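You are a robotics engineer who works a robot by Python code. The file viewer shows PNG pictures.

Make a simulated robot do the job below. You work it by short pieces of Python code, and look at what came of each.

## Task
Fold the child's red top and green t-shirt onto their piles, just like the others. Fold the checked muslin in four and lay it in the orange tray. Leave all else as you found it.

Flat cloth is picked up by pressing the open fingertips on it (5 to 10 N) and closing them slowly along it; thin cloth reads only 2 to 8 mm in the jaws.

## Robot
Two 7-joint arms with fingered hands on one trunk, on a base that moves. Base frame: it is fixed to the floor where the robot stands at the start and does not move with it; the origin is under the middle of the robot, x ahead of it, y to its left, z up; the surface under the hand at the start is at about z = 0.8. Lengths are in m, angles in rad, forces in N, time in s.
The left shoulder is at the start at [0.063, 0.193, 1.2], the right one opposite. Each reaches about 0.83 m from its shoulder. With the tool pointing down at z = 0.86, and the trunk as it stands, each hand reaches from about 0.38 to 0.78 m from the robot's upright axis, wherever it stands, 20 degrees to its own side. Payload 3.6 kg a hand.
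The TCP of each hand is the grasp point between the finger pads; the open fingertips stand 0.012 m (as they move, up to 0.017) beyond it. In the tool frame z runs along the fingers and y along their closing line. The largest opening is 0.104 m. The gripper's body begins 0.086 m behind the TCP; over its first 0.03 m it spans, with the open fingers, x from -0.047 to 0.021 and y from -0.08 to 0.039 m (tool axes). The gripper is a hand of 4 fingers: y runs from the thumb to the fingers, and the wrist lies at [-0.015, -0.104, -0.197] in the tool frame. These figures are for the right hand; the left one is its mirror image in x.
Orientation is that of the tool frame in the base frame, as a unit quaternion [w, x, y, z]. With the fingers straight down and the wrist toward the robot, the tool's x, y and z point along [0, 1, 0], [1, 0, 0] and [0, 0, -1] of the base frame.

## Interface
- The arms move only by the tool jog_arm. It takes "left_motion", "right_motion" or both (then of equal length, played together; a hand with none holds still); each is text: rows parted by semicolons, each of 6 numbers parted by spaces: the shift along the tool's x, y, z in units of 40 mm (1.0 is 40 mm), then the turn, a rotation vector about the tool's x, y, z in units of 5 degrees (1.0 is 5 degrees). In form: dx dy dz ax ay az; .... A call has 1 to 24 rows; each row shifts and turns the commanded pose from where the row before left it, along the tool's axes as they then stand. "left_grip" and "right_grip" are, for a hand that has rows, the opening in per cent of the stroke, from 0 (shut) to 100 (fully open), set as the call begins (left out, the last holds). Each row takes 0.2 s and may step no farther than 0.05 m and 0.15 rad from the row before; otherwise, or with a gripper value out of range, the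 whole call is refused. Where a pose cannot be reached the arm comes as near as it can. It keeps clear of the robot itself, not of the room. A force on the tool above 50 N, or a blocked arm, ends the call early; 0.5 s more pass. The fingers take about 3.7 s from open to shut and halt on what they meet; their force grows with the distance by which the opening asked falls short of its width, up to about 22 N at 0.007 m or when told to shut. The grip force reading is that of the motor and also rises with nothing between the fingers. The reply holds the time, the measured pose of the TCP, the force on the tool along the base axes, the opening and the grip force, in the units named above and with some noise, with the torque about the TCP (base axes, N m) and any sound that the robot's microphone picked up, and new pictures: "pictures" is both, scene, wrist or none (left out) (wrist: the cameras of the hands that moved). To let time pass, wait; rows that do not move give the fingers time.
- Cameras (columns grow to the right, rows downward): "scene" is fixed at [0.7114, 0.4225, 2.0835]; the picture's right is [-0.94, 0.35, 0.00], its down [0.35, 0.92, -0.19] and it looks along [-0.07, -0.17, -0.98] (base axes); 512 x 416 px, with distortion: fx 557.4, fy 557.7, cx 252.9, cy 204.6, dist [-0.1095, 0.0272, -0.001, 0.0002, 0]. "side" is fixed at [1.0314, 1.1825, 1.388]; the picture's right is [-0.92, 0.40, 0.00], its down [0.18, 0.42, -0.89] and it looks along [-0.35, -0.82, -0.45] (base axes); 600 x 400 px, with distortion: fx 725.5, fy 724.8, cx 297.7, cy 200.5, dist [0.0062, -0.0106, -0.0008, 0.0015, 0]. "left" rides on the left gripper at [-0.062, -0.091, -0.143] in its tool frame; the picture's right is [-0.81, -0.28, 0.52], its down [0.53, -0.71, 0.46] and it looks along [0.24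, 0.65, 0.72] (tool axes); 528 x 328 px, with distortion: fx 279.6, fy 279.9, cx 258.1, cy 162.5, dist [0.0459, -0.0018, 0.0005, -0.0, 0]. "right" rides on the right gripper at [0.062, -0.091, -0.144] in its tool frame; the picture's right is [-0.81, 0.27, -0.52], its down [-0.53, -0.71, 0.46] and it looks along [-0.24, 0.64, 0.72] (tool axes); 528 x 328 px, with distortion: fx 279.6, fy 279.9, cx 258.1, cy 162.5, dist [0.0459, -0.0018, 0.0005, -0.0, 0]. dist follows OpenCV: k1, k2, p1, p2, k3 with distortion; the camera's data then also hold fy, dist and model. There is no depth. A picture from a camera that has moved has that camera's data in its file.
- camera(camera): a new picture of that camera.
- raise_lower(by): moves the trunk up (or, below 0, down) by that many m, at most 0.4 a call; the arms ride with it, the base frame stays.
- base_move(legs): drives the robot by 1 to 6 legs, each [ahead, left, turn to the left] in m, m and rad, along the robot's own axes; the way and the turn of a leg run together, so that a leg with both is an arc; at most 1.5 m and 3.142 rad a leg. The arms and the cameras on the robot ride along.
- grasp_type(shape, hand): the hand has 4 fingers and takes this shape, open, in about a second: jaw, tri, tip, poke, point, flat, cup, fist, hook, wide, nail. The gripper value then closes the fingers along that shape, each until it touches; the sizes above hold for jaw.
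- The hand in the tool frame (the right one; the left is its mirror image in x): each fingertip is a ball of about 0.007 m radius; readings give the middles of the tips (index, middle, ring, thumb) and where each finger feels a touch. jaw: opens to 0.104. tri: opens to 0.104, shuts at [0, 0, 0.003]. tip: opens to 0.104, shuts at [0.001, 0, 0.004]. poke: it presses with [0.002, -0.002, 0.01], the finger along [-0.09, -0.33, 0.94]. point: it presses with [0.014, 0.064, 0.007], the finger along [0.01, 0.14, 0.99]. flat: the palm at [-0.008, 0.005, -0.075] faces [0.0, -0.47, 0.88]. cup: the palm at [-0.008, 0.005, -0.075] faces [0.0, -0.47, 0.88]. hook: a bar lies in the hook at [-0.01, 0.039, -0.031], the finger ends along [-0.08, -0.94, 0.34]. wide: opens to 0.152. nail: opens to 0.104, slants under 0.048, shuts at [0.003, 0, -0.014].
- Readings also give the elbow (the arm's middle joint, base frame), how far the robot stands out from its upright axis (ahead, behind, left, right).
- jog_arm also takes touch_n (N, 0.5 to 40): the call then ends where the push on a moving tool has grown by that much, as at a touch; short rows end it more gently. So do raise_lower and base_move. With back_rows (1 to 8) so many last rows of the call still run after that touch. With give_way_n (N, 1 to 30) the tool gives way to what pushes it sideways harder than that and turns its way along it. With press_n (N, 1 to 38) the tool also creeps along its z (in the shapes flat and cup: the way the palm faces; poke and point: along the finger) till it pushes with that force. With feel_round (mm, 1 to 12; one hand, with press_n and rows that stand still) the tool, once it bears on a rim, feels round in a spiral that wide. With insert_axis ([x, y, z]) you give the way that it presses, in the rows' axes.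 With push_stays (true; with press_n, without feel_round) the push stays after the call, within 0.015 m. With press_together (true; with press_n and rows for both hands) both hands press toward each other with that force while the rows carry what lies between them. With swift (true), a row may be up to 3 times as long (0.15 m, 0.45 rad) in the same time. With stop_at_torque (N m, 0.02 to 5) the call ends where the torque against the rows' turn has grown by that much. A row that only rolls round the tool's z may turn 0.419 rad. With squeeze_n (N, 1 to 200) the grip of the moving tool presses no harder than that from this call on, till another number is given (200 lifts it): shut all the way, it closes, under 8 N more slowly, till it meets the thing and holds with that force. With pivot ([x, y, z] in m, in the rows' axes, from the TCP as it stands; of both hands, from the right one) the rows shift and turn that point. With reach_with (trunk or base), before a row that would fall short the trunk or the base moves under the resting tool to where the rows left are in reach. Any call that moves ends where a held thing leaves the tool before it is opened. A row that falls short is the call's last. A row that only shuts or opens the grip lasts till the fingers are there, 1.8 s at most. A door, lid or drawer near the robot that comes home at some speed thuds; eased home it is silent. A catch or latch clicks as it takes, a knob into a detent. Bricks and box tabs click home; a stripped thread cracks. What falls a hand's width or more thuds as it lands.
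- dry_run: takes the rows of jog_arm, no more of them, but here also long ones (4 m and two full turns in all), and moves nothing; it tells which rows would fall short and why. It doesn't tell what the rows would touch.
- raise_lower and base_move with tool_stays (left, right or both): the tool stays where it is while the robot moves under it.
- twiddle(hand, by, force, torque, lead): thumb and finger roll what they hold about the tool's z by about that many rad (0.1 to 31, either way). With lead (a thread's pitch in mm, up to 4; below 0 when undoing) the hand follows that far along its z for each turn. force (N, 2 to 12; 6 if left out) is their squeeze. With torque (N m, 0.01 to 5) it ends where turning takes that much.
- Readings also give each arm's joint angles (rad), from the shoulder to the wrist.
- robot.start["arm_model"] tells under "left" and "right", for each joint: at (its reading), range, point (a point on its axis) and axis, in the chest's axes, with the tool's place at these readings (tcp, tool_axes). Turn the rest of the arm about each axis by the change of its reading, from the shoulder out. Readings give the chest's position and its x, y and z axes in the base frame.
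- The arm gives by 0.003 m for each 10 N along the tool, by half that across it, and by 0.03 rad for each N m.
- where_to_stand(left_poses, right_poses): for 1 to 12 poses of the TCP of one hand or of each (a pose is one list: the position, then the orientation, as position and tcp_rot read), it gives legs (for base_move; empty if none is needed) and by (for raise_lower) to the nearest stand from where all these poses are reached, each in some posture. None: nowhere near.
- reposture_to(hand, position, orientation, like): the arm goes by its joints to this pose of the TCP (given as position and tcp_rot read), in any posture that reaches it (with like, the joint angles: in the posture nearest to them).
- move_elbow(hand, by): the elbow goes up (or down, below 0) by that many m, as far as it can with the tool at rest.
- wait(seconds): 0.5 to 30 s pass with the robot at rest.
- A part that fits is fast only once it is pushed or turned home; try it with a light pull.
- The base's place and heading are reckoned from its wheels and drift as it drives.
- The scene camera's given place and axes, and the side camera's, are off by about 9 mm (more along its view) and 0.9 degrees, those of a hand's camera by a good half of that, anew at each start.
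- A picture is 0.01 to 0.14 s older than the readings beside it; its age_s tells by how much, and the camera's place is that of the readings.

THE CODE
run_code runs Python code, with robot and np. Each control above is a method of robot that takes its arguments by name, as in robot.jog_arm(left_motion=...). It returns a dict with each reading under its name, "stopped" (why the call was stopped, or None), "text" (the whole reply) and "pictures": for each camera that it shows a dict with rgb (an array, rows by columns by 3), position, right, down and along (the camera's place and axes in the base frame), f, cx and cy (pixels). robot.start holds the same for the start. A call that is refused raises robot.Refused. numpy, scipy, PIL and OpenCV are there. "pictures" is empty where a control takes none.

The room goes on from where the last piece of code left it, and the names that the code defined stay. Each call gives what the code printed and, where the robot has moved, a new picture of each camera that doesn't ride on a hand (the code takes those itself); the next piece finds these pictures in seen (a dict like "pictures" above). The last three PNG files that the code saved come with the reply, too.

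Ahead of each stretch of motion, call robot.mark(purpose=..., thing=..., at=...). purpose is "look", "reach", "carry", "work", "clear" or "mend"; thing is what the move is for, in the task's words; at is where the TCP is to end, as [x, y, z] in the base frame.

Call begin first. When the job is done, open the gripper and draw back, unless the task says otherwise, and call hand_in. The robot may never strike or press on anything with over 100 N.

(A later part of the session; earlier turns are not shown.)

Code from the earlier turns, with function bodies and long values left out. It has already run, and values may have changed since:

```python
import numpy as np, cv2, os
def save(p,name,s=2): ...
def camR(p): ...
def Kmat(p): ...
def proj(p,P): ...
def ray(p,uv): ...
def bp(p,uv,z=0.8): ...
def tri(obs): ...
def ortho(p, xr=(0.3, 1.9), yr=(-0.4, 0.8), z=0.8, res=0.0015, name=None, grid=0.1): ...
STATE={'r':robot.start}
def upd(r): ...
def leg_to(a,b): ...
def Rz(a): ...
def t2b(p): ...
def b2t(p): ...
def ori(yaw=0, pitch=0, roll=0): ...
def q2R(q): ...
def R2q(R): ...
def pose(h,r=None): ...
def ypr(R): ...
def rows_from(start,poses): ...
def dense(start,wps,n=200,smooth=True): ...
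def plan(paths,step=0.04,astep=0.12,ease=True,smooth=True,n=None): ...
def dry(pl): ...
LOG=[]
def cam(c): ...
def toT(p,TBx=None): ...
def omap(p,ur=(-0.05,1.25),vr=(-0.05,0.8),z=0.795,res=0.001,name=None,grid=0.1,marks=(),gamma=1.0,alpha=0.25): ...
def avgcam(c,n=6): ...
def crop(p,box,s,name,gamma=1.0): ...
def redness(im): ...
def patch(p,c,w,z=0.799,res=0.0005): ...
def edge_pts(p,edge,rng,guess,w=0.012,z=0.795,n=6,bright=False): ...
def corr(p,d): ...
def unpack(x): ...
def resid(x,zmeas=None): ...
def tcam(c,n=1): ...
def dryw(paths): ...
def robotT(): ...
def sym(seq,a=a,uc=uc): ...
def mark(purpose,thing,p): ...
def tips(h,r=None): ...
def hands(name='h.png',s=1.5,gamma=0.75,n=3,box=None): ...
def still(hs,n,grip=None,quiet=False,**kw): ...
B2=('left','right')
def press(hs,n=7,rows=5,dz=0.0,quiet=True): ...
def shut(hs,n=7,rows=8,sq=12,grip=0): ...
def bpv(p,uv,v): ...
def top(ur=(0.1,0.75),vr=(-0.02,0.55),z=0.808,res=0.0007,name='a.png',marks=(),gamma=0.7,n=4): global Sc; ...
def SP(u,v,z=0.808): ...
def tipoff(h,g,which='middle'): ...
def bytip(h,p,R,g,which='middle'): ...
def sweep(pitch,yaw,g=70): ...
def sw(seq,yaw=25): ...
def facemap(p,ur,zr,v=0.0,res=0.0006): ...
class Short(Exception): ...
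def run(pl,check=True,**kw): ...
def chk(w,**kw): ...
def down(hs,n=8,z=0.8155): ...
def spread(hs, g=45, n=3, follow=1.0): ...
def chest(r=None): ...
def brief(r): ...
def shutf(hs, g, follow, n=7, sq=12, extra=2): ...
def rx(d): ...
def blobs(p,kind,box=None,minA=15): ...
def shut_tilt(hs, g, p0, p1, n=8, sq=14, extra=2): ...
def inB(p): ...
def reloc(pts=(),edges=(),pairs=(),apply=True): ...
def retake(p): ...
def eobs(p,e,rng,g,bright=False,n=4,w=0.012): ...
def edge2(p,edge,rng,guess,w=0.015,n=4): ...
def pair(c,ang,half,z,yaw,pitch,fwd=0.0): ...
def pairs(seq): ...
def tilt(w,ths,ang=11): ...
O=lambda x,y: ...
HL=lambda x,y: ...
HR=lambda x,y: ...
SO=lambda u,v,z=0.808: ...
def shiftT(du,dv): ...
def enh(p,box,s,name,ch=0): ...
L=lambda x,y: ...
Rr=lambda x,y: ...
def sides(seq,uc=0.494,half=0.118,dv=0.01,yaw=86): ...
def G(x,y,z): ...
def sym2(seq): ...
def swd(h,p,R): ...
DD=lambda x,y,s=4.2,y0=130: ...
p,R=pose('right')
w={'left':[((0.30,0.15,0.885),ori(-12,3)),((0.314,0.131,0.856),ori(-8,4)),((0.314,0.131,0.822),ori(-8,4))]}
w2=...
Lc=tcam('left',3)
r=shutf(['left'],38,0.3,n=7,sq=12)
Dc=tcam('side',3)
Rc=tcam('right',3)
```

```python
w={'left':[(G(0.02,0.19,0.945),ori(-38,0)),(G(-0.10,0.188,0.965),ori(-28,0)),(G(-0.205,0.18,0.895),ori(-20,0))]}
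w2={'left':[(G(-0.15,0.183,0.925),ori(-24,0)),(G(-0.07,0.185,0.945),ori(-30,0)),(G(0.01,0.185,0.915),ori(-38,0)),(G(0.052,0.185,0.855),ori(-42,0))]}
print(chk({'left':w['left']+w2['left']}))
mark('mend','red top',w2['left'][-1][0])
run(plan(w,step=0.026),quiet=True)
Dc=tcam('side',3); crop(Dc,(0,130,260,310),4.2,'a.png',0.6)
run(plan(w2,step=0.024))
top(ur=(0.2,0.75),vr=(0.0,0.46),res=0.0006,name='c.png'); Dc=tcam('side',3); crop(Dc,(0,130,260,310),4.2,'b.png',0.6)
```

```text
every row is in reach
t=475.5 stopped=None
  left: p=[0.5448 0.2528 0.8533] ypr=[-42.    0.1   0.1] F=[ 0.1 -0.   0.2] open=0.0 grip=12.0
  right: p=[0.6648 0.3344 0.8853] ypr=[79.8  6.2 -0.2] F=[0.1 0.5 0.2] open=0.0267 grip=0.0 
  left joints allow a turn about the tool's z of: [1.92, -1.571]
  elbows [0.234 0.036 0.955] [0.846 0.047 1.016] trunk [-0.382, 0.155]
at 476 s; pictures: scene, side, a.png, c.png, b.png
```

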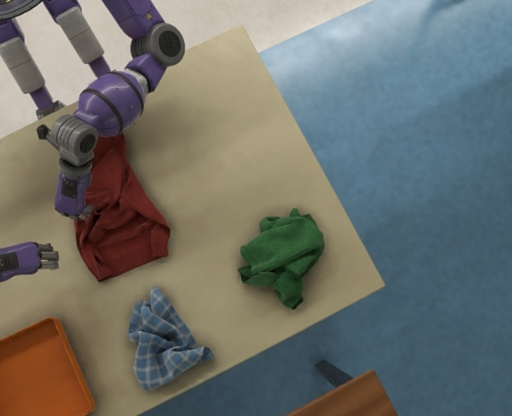

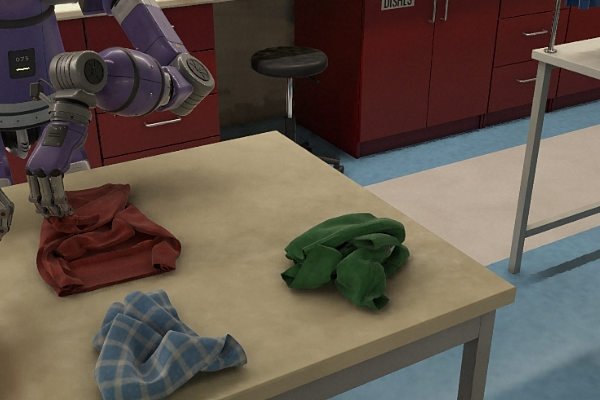

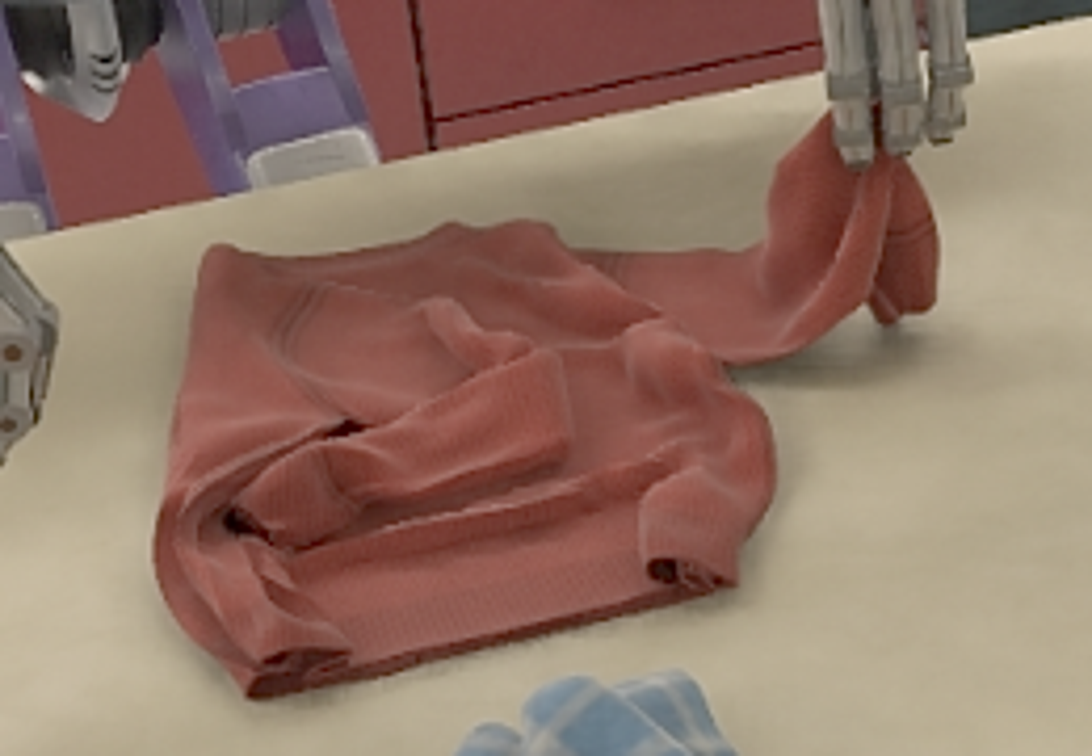

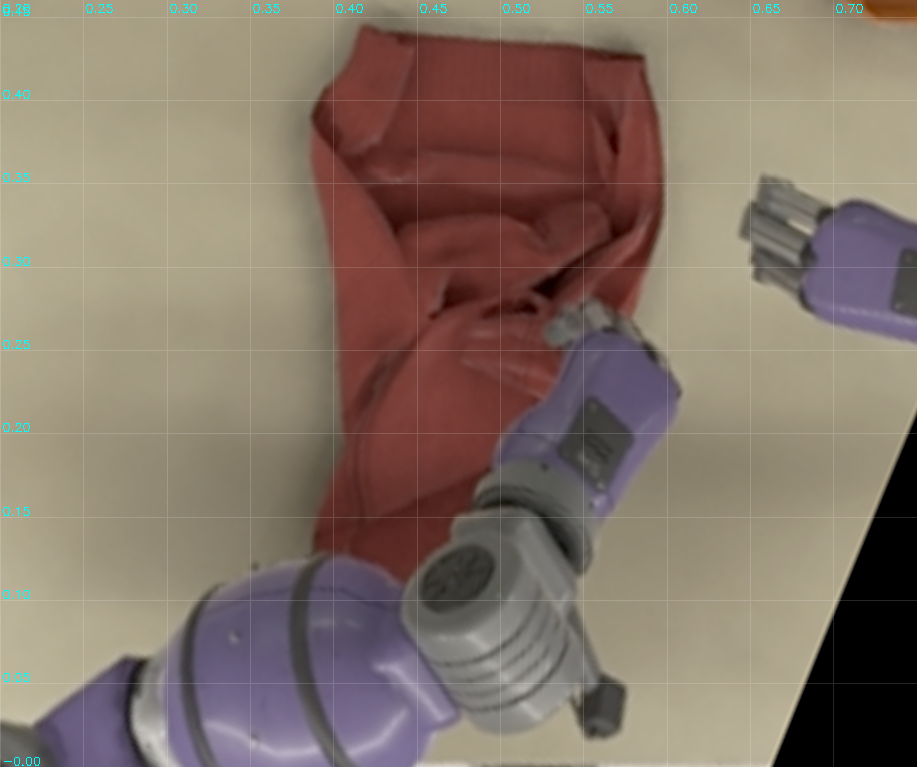

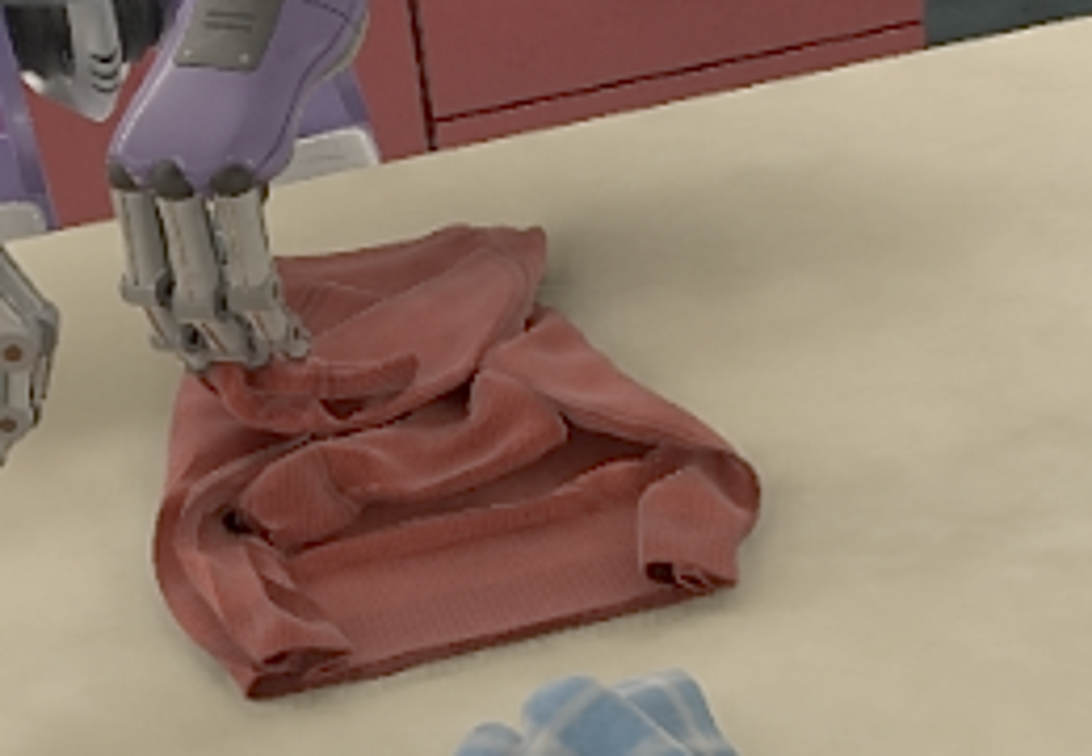

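```python
run(plan({'left':[(G(0.06,0.183,0.842),ori(-42,0))]},step=0.008),quiet=True)
mark('clear','red top',(0.345,0.385,0.885))
still(['left'],5,grip=24,quiet=True)
p,R=pose('left')
w={'left':[(p+[0,0,0.042],R),((0.44,0.32,0.905),ori(-58,3)),((0.335,0.385,0.885),rx(6)*ori(-76,5))]}
print(chk(w)); run(plan(w,step=0.032),grip={'left':32})
top(ur=(0.25,0.7),vr=(0.03,0.46),res=0.0005,name='c.png'); Dc=tcam('side',6); enh(Dc,(20,160,200,300),6,'b.png'); Lc,Rc=hands('h.png',gamma=0.6)
```

```text
every row is in reach
t=483.3 stopped=None
  left: p=[0.3345 0.3852 0.8852] ypr=[-76.6   6.7   6. ] F=[-0.1 -0.1 -0.1] open=0.0343 grip=0.1
  right: p=[0.6649 0.3344 0.8853] ypr=[79.8  6.2 -0.2] F=[0.1 0.6 0.1] open=0.0267 grip=0.1 
  left joints allow a turn about the tool's z of: [0.349, -3.142]
  elbows [0.182 0.065 1.032] [0.846 0.047 1.016] trunk [-0.382, 0.155]
at 483 s; pictures: scene, side, c.png, b.png, h.png
```

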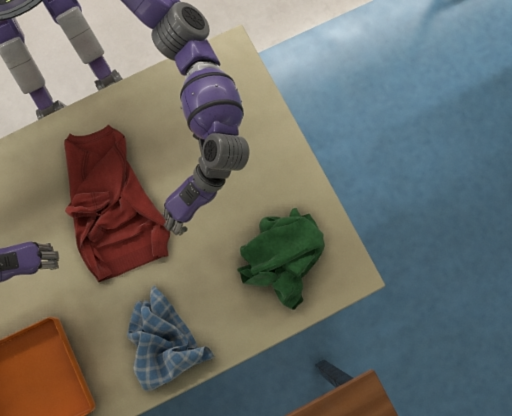

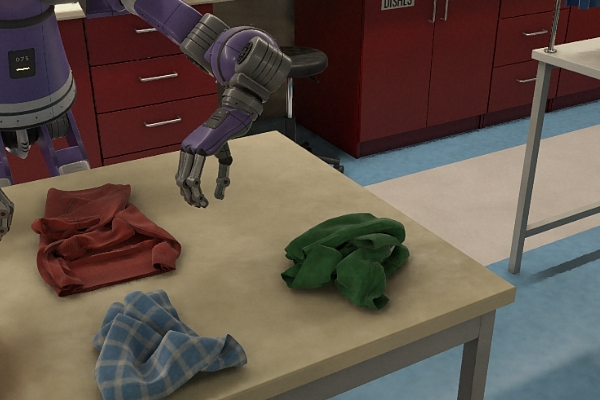

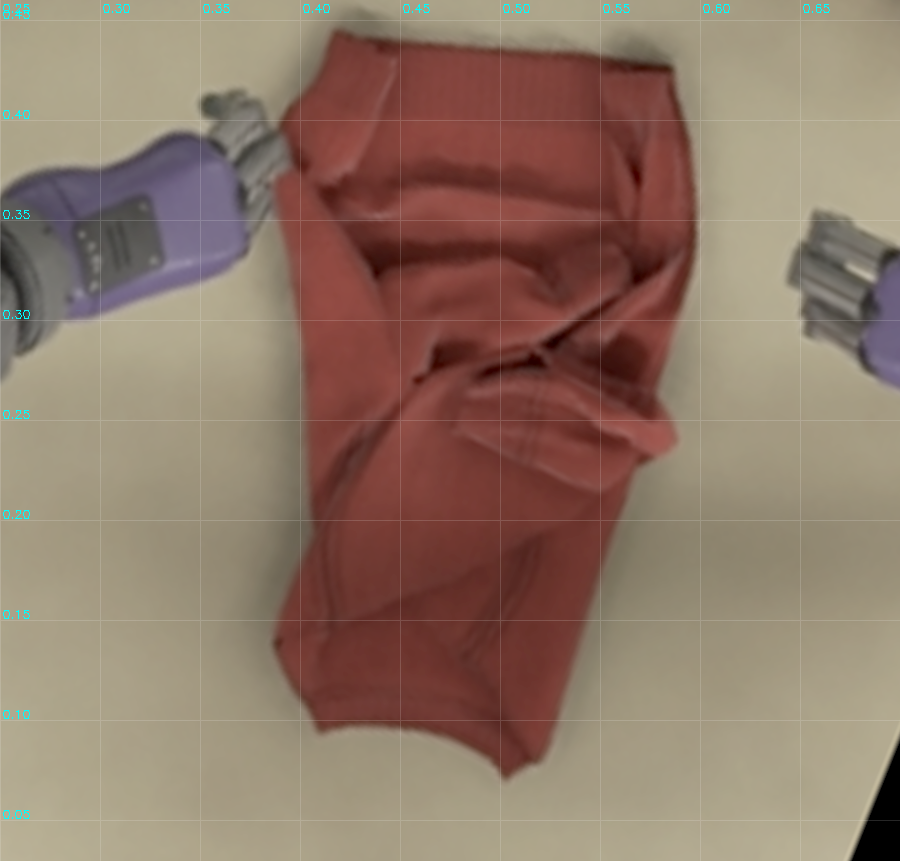

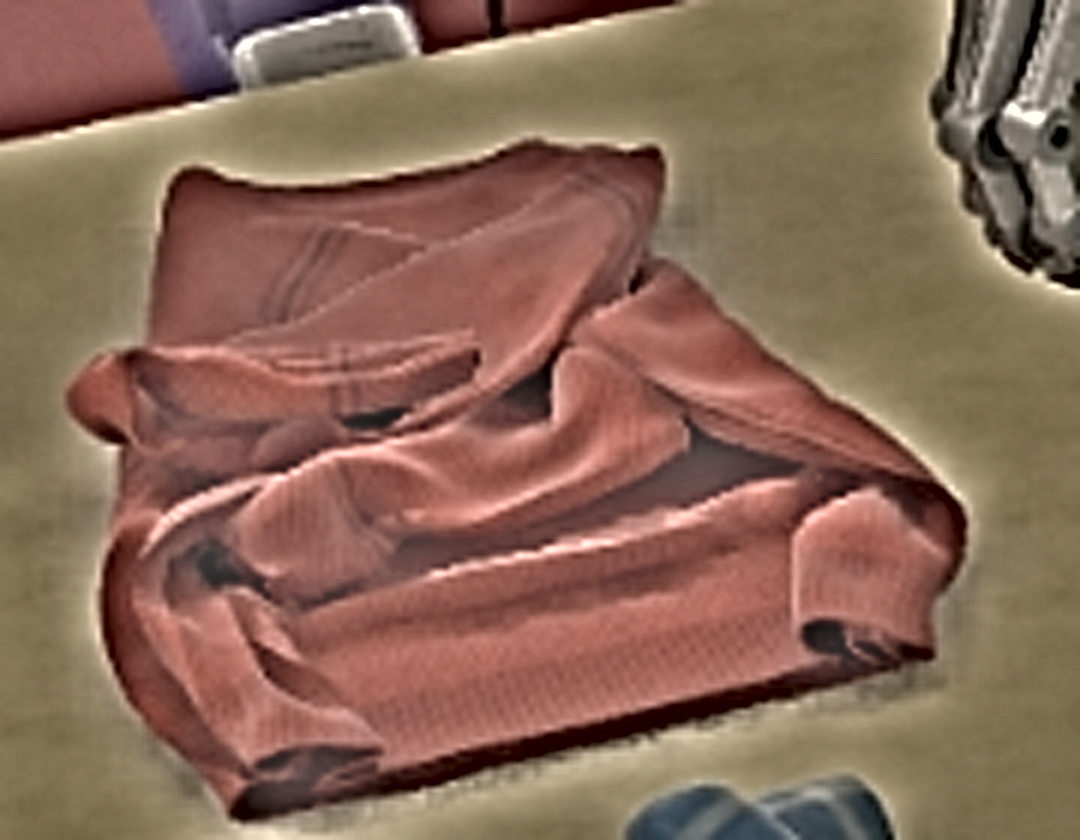

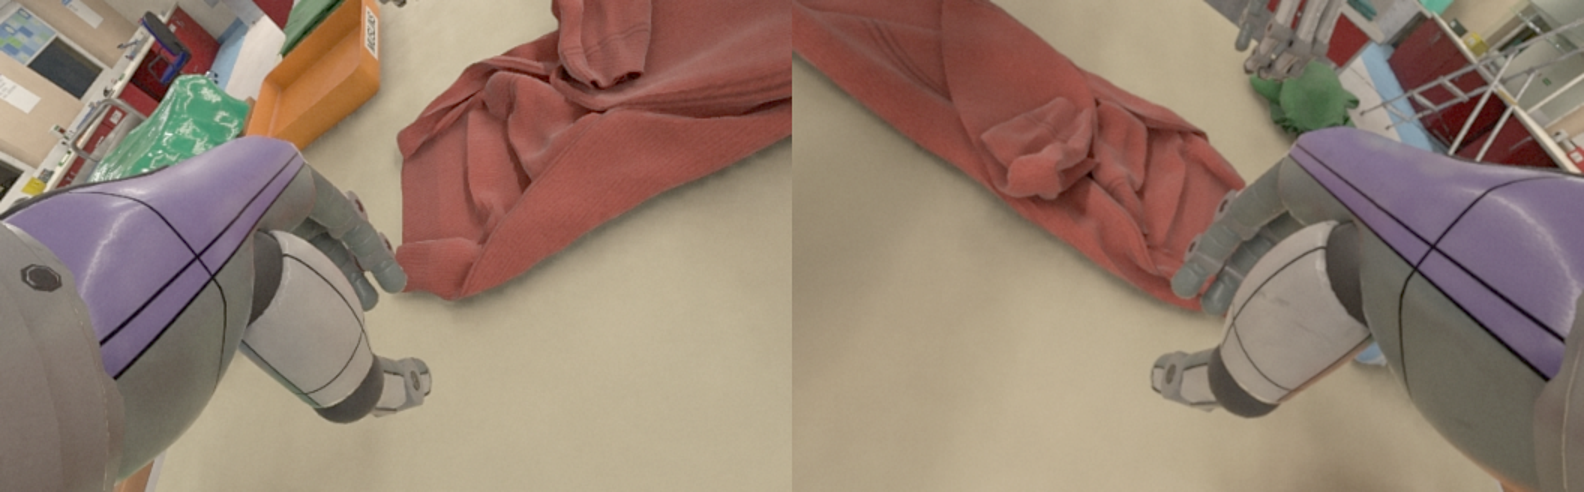

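```python
a={'left':[((0.385,0.379,0.856),rx(3)*ori(-76,3)),((0.391,0.378,0.822),ori(-76,3))],'right':[((0.604,0.355,0.856),ori(80,3)),((0.596,0.356,0.822),ori(80,3))]}
b={'left':[((0.41,0.380,0.846),rx(4)*ori(-76,3)),((0.436,0.38,0.853),rx(6)*ori(-76,2)),((0.458,0.379,0.832),rx(6)*ori(-76,2))],
   'right':[((0.583,0.357,0.846),rx(3)*ori(80,3)),((0.565,0.36,0.853),rx(4)*ori(80,2)),((0.548,0.362,0.832),rx(4)*ori(80,2))]}
print(chk({h:a[h]+b[h] for h in B2}))
mark('reach','red top',(0.596,0.356,0.815))
run(plan(a,step=0.022),grip={'left':27,'right':27},quiet=True)
Lc,Rc=hands('a.png',gamma=0.6)
down(B2,6,0.8155); r=shutf(B2,27,0.5,n=6,sq=12)
assert min(r['left_grip_force'],r['right_grip_force'])>8
mark('work','red top',b['right'][-1][0])
run(plan(b,step=0.012))
top(ur=(0.25,0.7),vr=(0.03,0.46),res=0.0005,name='c.png'); Dc=tcam('side',6); crop(Dc,(20,160,200,300),6,'b.png',0.6)
```

```text
every row is in reach
press left p [0.3916 0.3779 0.8131] F [-0.1 -0.7  6.9] centre of load (tool) [-0.007 -0.016  0.001] None
press right p [0.5948 0.3558 0.8141] F [1.  0.3 6.6] centre of load (tool) [ 0.014  0.021 -0.003] None
shut left p [0.3977 0.3793 0.8134] open 0.0 grip 12.1 F [-1.3, -0.4, 6.0] tips [[-0.0071, 0.0037, 0.0041], [0.0115, 0.0025, 0.0041], [0.0281, 0.0, 0.0013], [-0.0007, -0.0103, 0.0041]] None 
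shut right p [0.5869 0.3573 0.8149] open 0.0 grip 12.5 F [-0.4, -0.4, 6.5] tips [[0.0054, 0.0031, 0.0035], [-0.0113, 0.0037, 0.0042], [-0.0279, 0.0002, 0.0], [-0.002, -0.0105, 0.0041]] None 
t=490.5 stopped=None
  left: p=[0.4577 0.3795 0.8283] ypr=[-76.1   3.5   5.5] F=[0.1 0.2 0. ] open=0.0 grip=12.2
  right: p=[0.5494 0.3621 0.8286] ypr=[80.2  2.5 -3.9] F=[0.2 0.3 0. ] open=0.0 grip=12.3 
  left joints allow a turn about the tool's z of: [0.349, -2.618] | right joints allow a turn about the tool's z of: [3.142, -0.524]
  elbows [0.253 0.074 1.008] [0.767 0.076 0.997] trunk [-0.382, 0.155]
at 490 s; pictures: scene, side, a.png, c.png, b.png
```

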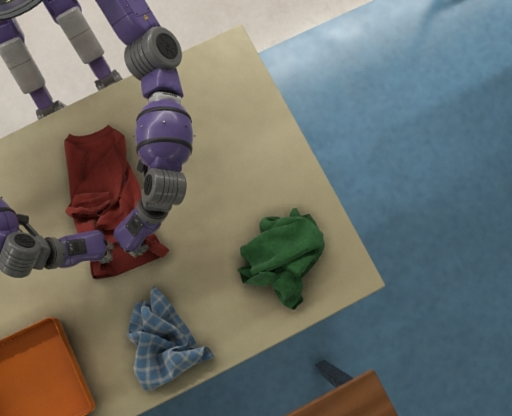

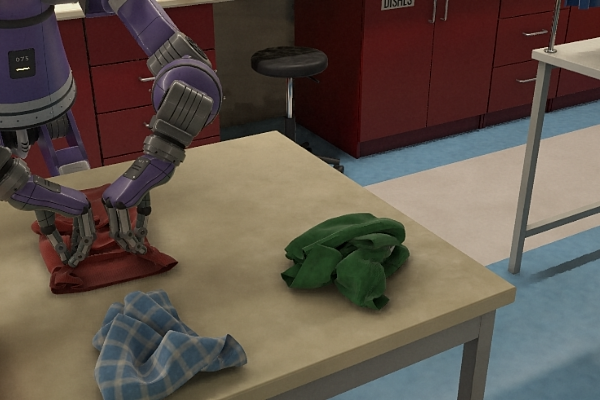

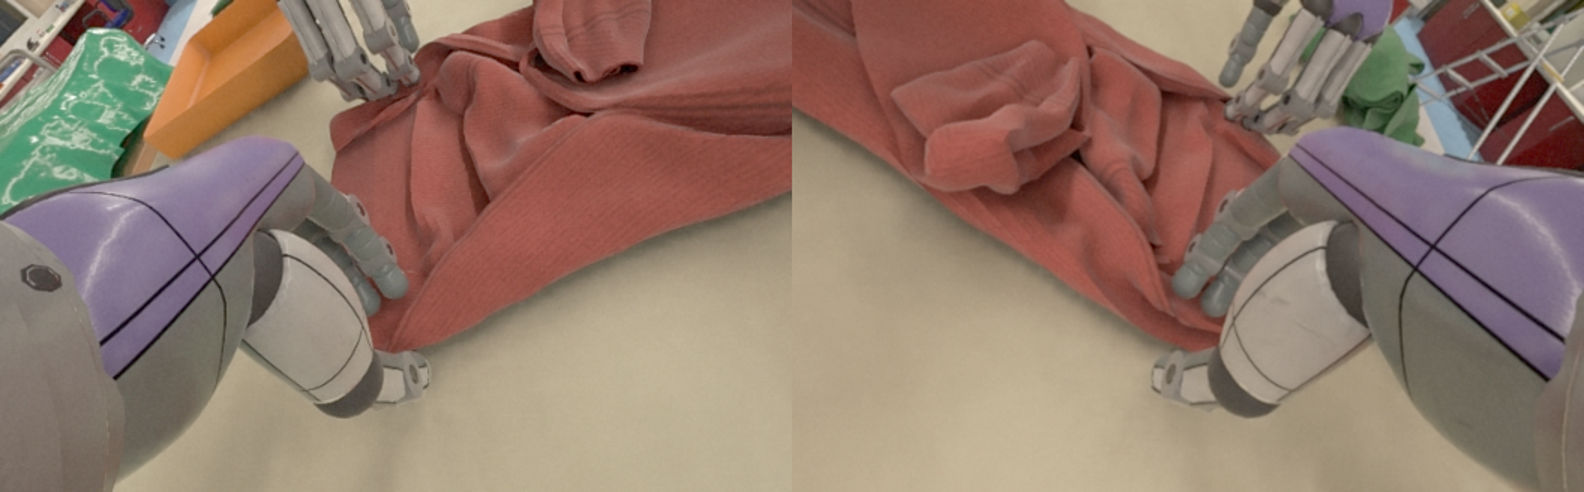

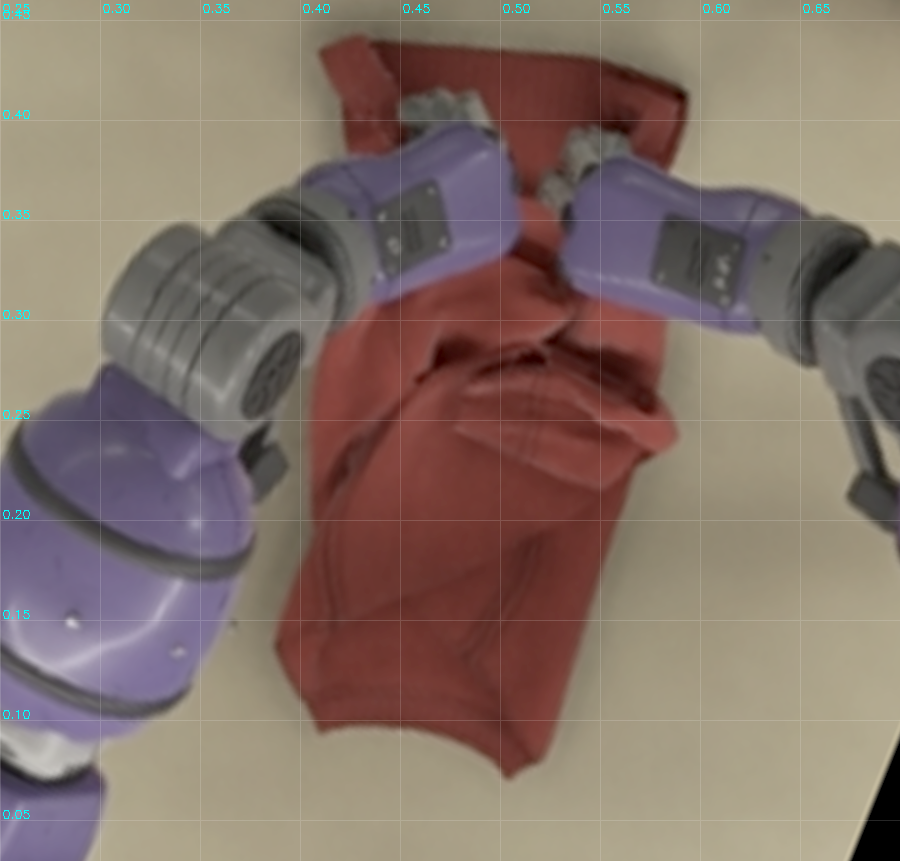

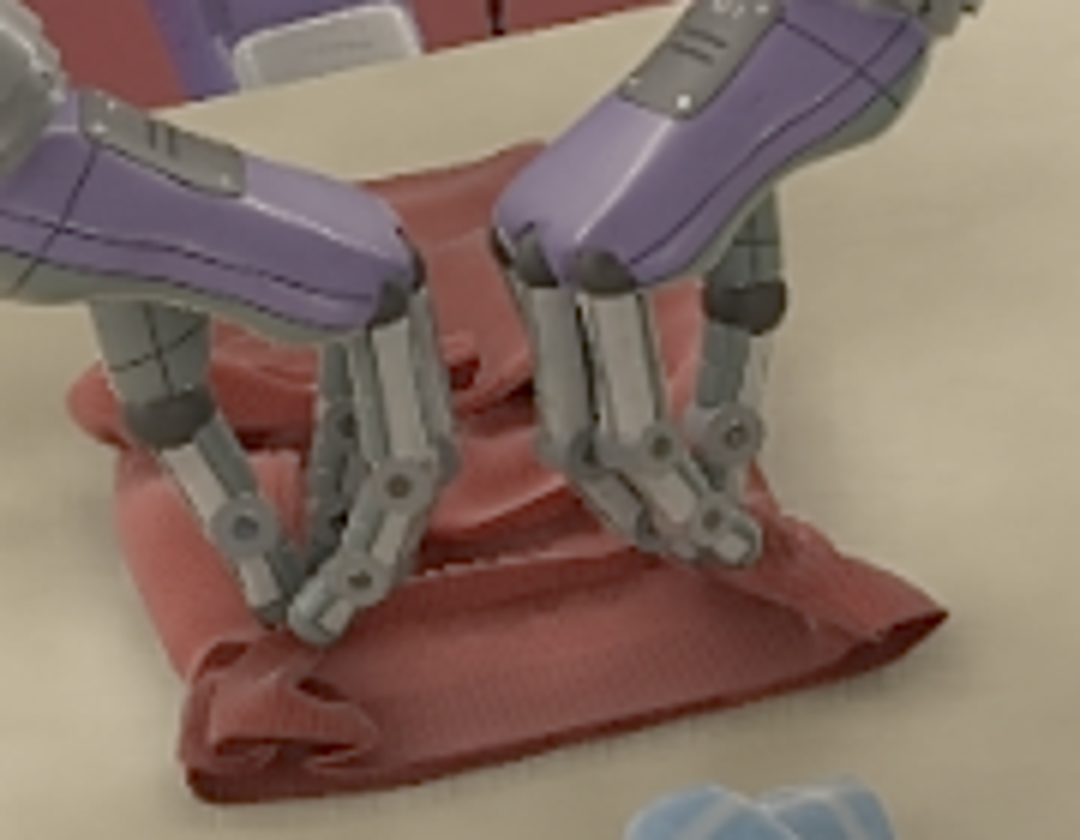

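```python
pl={}
for h in B2:
    p,R=pose(h); pl[h]=[(p+np.array([0,0,-0.004]),R)]*2
run(pl,quiet=True)
mark('clear','red top',(0.62,0.27,0.875))
pl={}
for h in B2:
    p,R=pose(h); y=R.apply([0,1,0]); y[2]=0
    pl[h]=[(p+np.array([0,0,0.003*i/4]),R) for i in range(1,5)]
run(pl,grip={'left':17,'right':17},quiet=True)
pL,RL=pose('left'); pR,RR=pose('right')
w={'left':[(pL+[-0.002,0,0.04],RL),((0.385,0.415,0.885),rx(10)*ori(-72,3))],'right':[(pR+[0.002,0,0.04],RR),((0.635,0.265,0.885),ori(80,3))]}
print(chk(w)); run(plan(w,step=0.028))
top(ur=(0.25,0.7),vr=(0.03,0.46),res=0.0005,name='c.png'); Dc=tcam('side',6); crop(Dc,(20,160,200,300),6,'b.png',0.6); Lc,Rc=hands('h.png',gamma=0.6)
```

```text
every row is in reach
t=494.9 stopped=None
  left: p=[0.3852 0.4148 0.8848] ypr=[-72.9   5.7   9.9] F=[ 0.1 -0.1 -0.1] open=0.0184 grip=0.0
  right: p=[0.634  0.2643 0.8851] ypr=[79.8  2.9 -0.2] F=[-0.1  0.5 -0.5] open=0.02 grip=0.0 
  left joints allow a turn about the tool's z of: [0.175, -2.793] | right joints allow a turn about the tool's z of: [3.316, -2.443]
  elbows [0.219 0.078 1.033] [0.874 0.01  0.997] trunk [-0.382, 0.155]
at 495 s; pictures: scene, side, c.png, b.png, h.png
```

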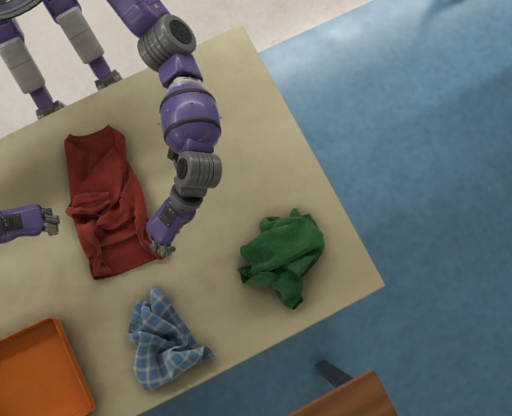

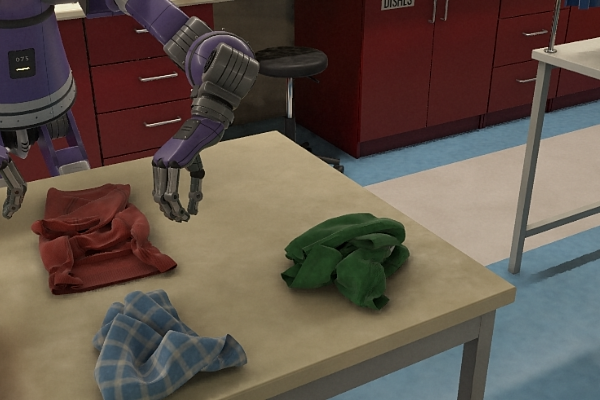

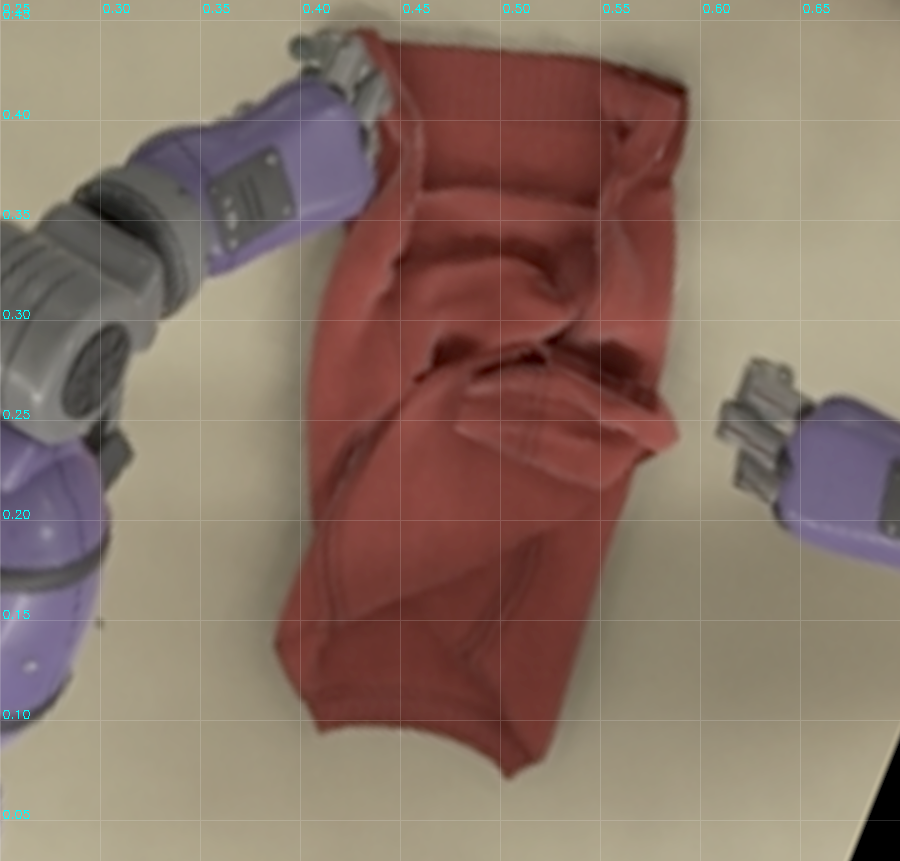

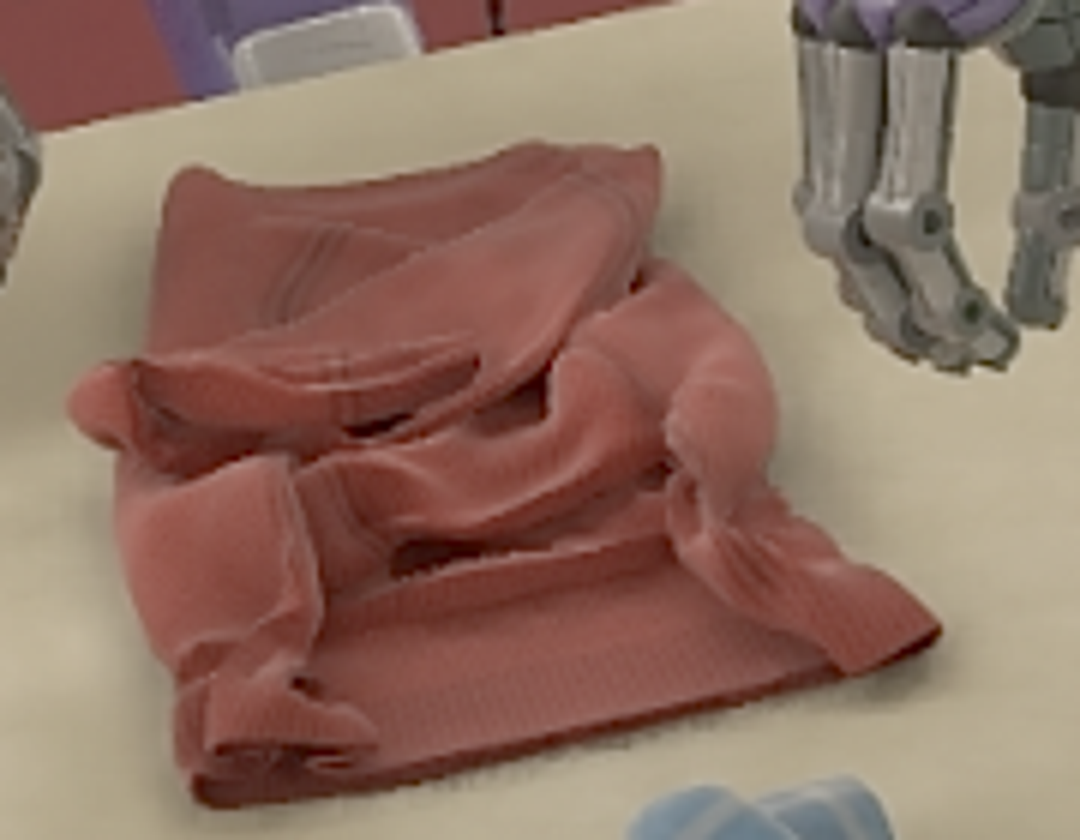

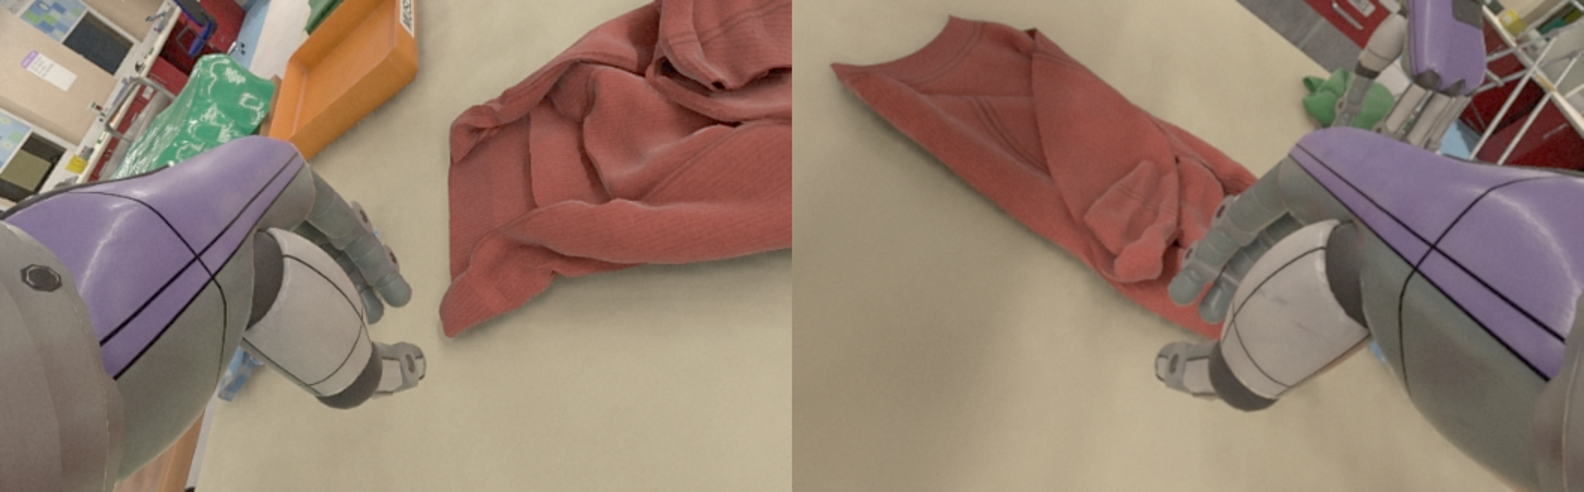

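```python
print(STATE['r']['stands out'],robotT(),chest())
print(tri([SO(0.589,0.241),(Dc,np.array([20+68/6,160+405/6]))]))
print(tri([SO(0.388,0.137),HR(1033,30)]),tri([SO(0.41,0.094),HR(949,16)]),tri([SO(0.503,0.072),HR(832,64)]))
crop(seen['side'] if 'side' in seen else Dc,(0,0,200,230),4,'a.png',0.6)
print(LOG[-1])
```

```text
[0.73, 0.26, 0.33, 0.47] (array([ 0.4898, -0.2684]), np.float64(2.6421331315360277)) (array([ 0.4902, -0.2116,  1.1573]), np.float64(29.67634466602434), {'left': array([ 0.297 , -0.2032,  1.1474]), 'right': array([ 0.6818, -0.1852,  1.1474])})
(array([0.584 , 0.2476, 0.8285]), [np.float64(0.0004673648838478248), np.float64(0.00046736488384828705)])
(array([0.388 , 0.1385, 0.8093]), [np.float64(0.0009314075779038296), np.float64(0.0009314075779038177)]) (array([0.411 , 0.0884, 0.7962]), [np.float64(0.0005607573476861232), np.float64(0.0005607573476861377)]) (array([0.5052, 0.0651, 0.7948]), [np.float64(0.0010048947207689015), np.float64(0.0010048947207688265)])
time: 494.9
left_position: [0.7541, 0.2195, 0.8848]
left_tcp_rot: [-0.05, 0.497, 0.862, 0.086]
left_contact_force: [0.1, -0.1, -0.1]
left_ft_torque: [0.03, 0.01, 0.03]
left_opening: 0.0184
left_grip_force: 0.0
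left_shape: jaw
left_fingertips: [[-0.0052, 0.016, 0.0041], [0.0115, 0.0151, 0.0036], [0.0278, 0.016, -0.0004], [0.0001, -0.0171, 0.0025]]
left_joint angles: [1.632, 0.269, -0.679, 0.869, 1.292, -1.248, -1.1]
left_elbow: [0.664, -0.145, 1.033]
right_position: [1.0295, 0.1262, 0.8851]
right_tcp_rot: [0.017, 0.721, -0.693, -0.019]
right_contact_force: [-0.2, 0.5, -0.5]
right_ft_torque: [-0.08, 0.0, 0.07]
right_opening: 0.02
right_grip_force: 0.0
right_shape: jaw
right_fingertips: [[0.0062, 0.0164, 0.0038], [-0.0109, 0.0159, 0.0038], [-0.0273, 0.017, 0.0005], [0.0, -0.017, 0.0028]]
right_joint angles: [1.311, 0.757, -0.621, 1.63, 1.524, -1.414, -0.789]
right_elbow: [1.319, -0.07, 0.997]
left joints allow a turn about the tool's z of: [0.175, -2.793]
right joints allow a turn about the tool's z of: [3.316, -2.443]
trunk travel left (down, up): [-0.382, 0.155]
robot x, y, heading: [1.0034, -0.4251, 1.834]
stands out: [0.73, 0.26, 0.33, 0.47]
chest position: [0.9916, -0.3695, 1.1573]
chest axes: [[-0.2265, 0.8388, -0.4951], [-0.9654, -0.2607, 0.0], [-0.1291, 0.478, 0.8688]]
at 495 s; pictures: a.png
```

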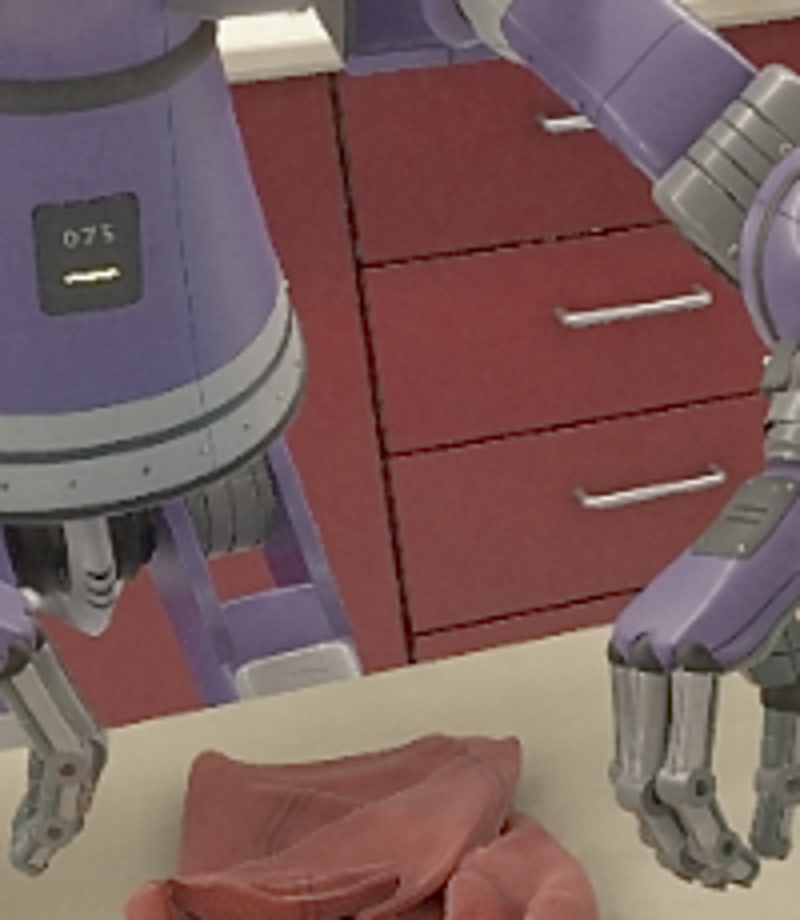

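```python
mark('work','red top',(0.568,0.24,0.837))
w={'right':[((0.622,0.243,0.852),ori(82,3)),((0.606,0.24,0.837),ori(84,3)),((0.568,0.241,0.838),ori(84,3))]}
run(plan(w,step=0.014),grip={'right':8},quiet=True)
a={'left':[((0.375,0.33,0.89),ori(-68,2)),((0.375,0.19,0.885),ori(-64,0)),((0.400,0.118,0.85),ori(-64,2)),((0.401,0.118,0.821),ori(-64,2))],
   'right':[((0.578,0.232,0.872),ori(78,3)),((0.565,0.15,0.88),ori(58,2)),((0.524,0.09,0.85),ori(46,2)),((0.523,0.09,0.821),ori(46,2))]}
print(chk(a))
mark('reach','red top',(0.523,0.09,0.814))
run(plan(a,step=0.03),grip={'left':30,'right':30})
top(ur=(0.25,0.7),vr=(0.03,0.46),res=0.0005,name='c.png'); Lc,Rc=hands('h.png',gamma=0.6)
```

```text
every row is in reach
t=500.0 stopped=None
  left: p=[0.4019 0.1181 0.8216] ypr=[-63.6   2.3   0.1] F=[0.3 0.2 0.3] open=0.0308 grip=0.1
  right: p=[0.5234 0.09   0.8214] ypr=[46.1  2.  -0.2] F=[-0.1  0.5  0.4] open=0.0305 grip=0.0 
  left joints allow a turn about the tool's z of: [3.491, -2.094] | right joints allow a turn about the tool's z of: [1.571, -4.189]
  elbows [ 0.083 -0.102  0.943] [ 0.867 -0.077  0.92 ] trunk [-0.382, 0.155]
at 500 s; pictures: scene, side, c.png, h.png
```

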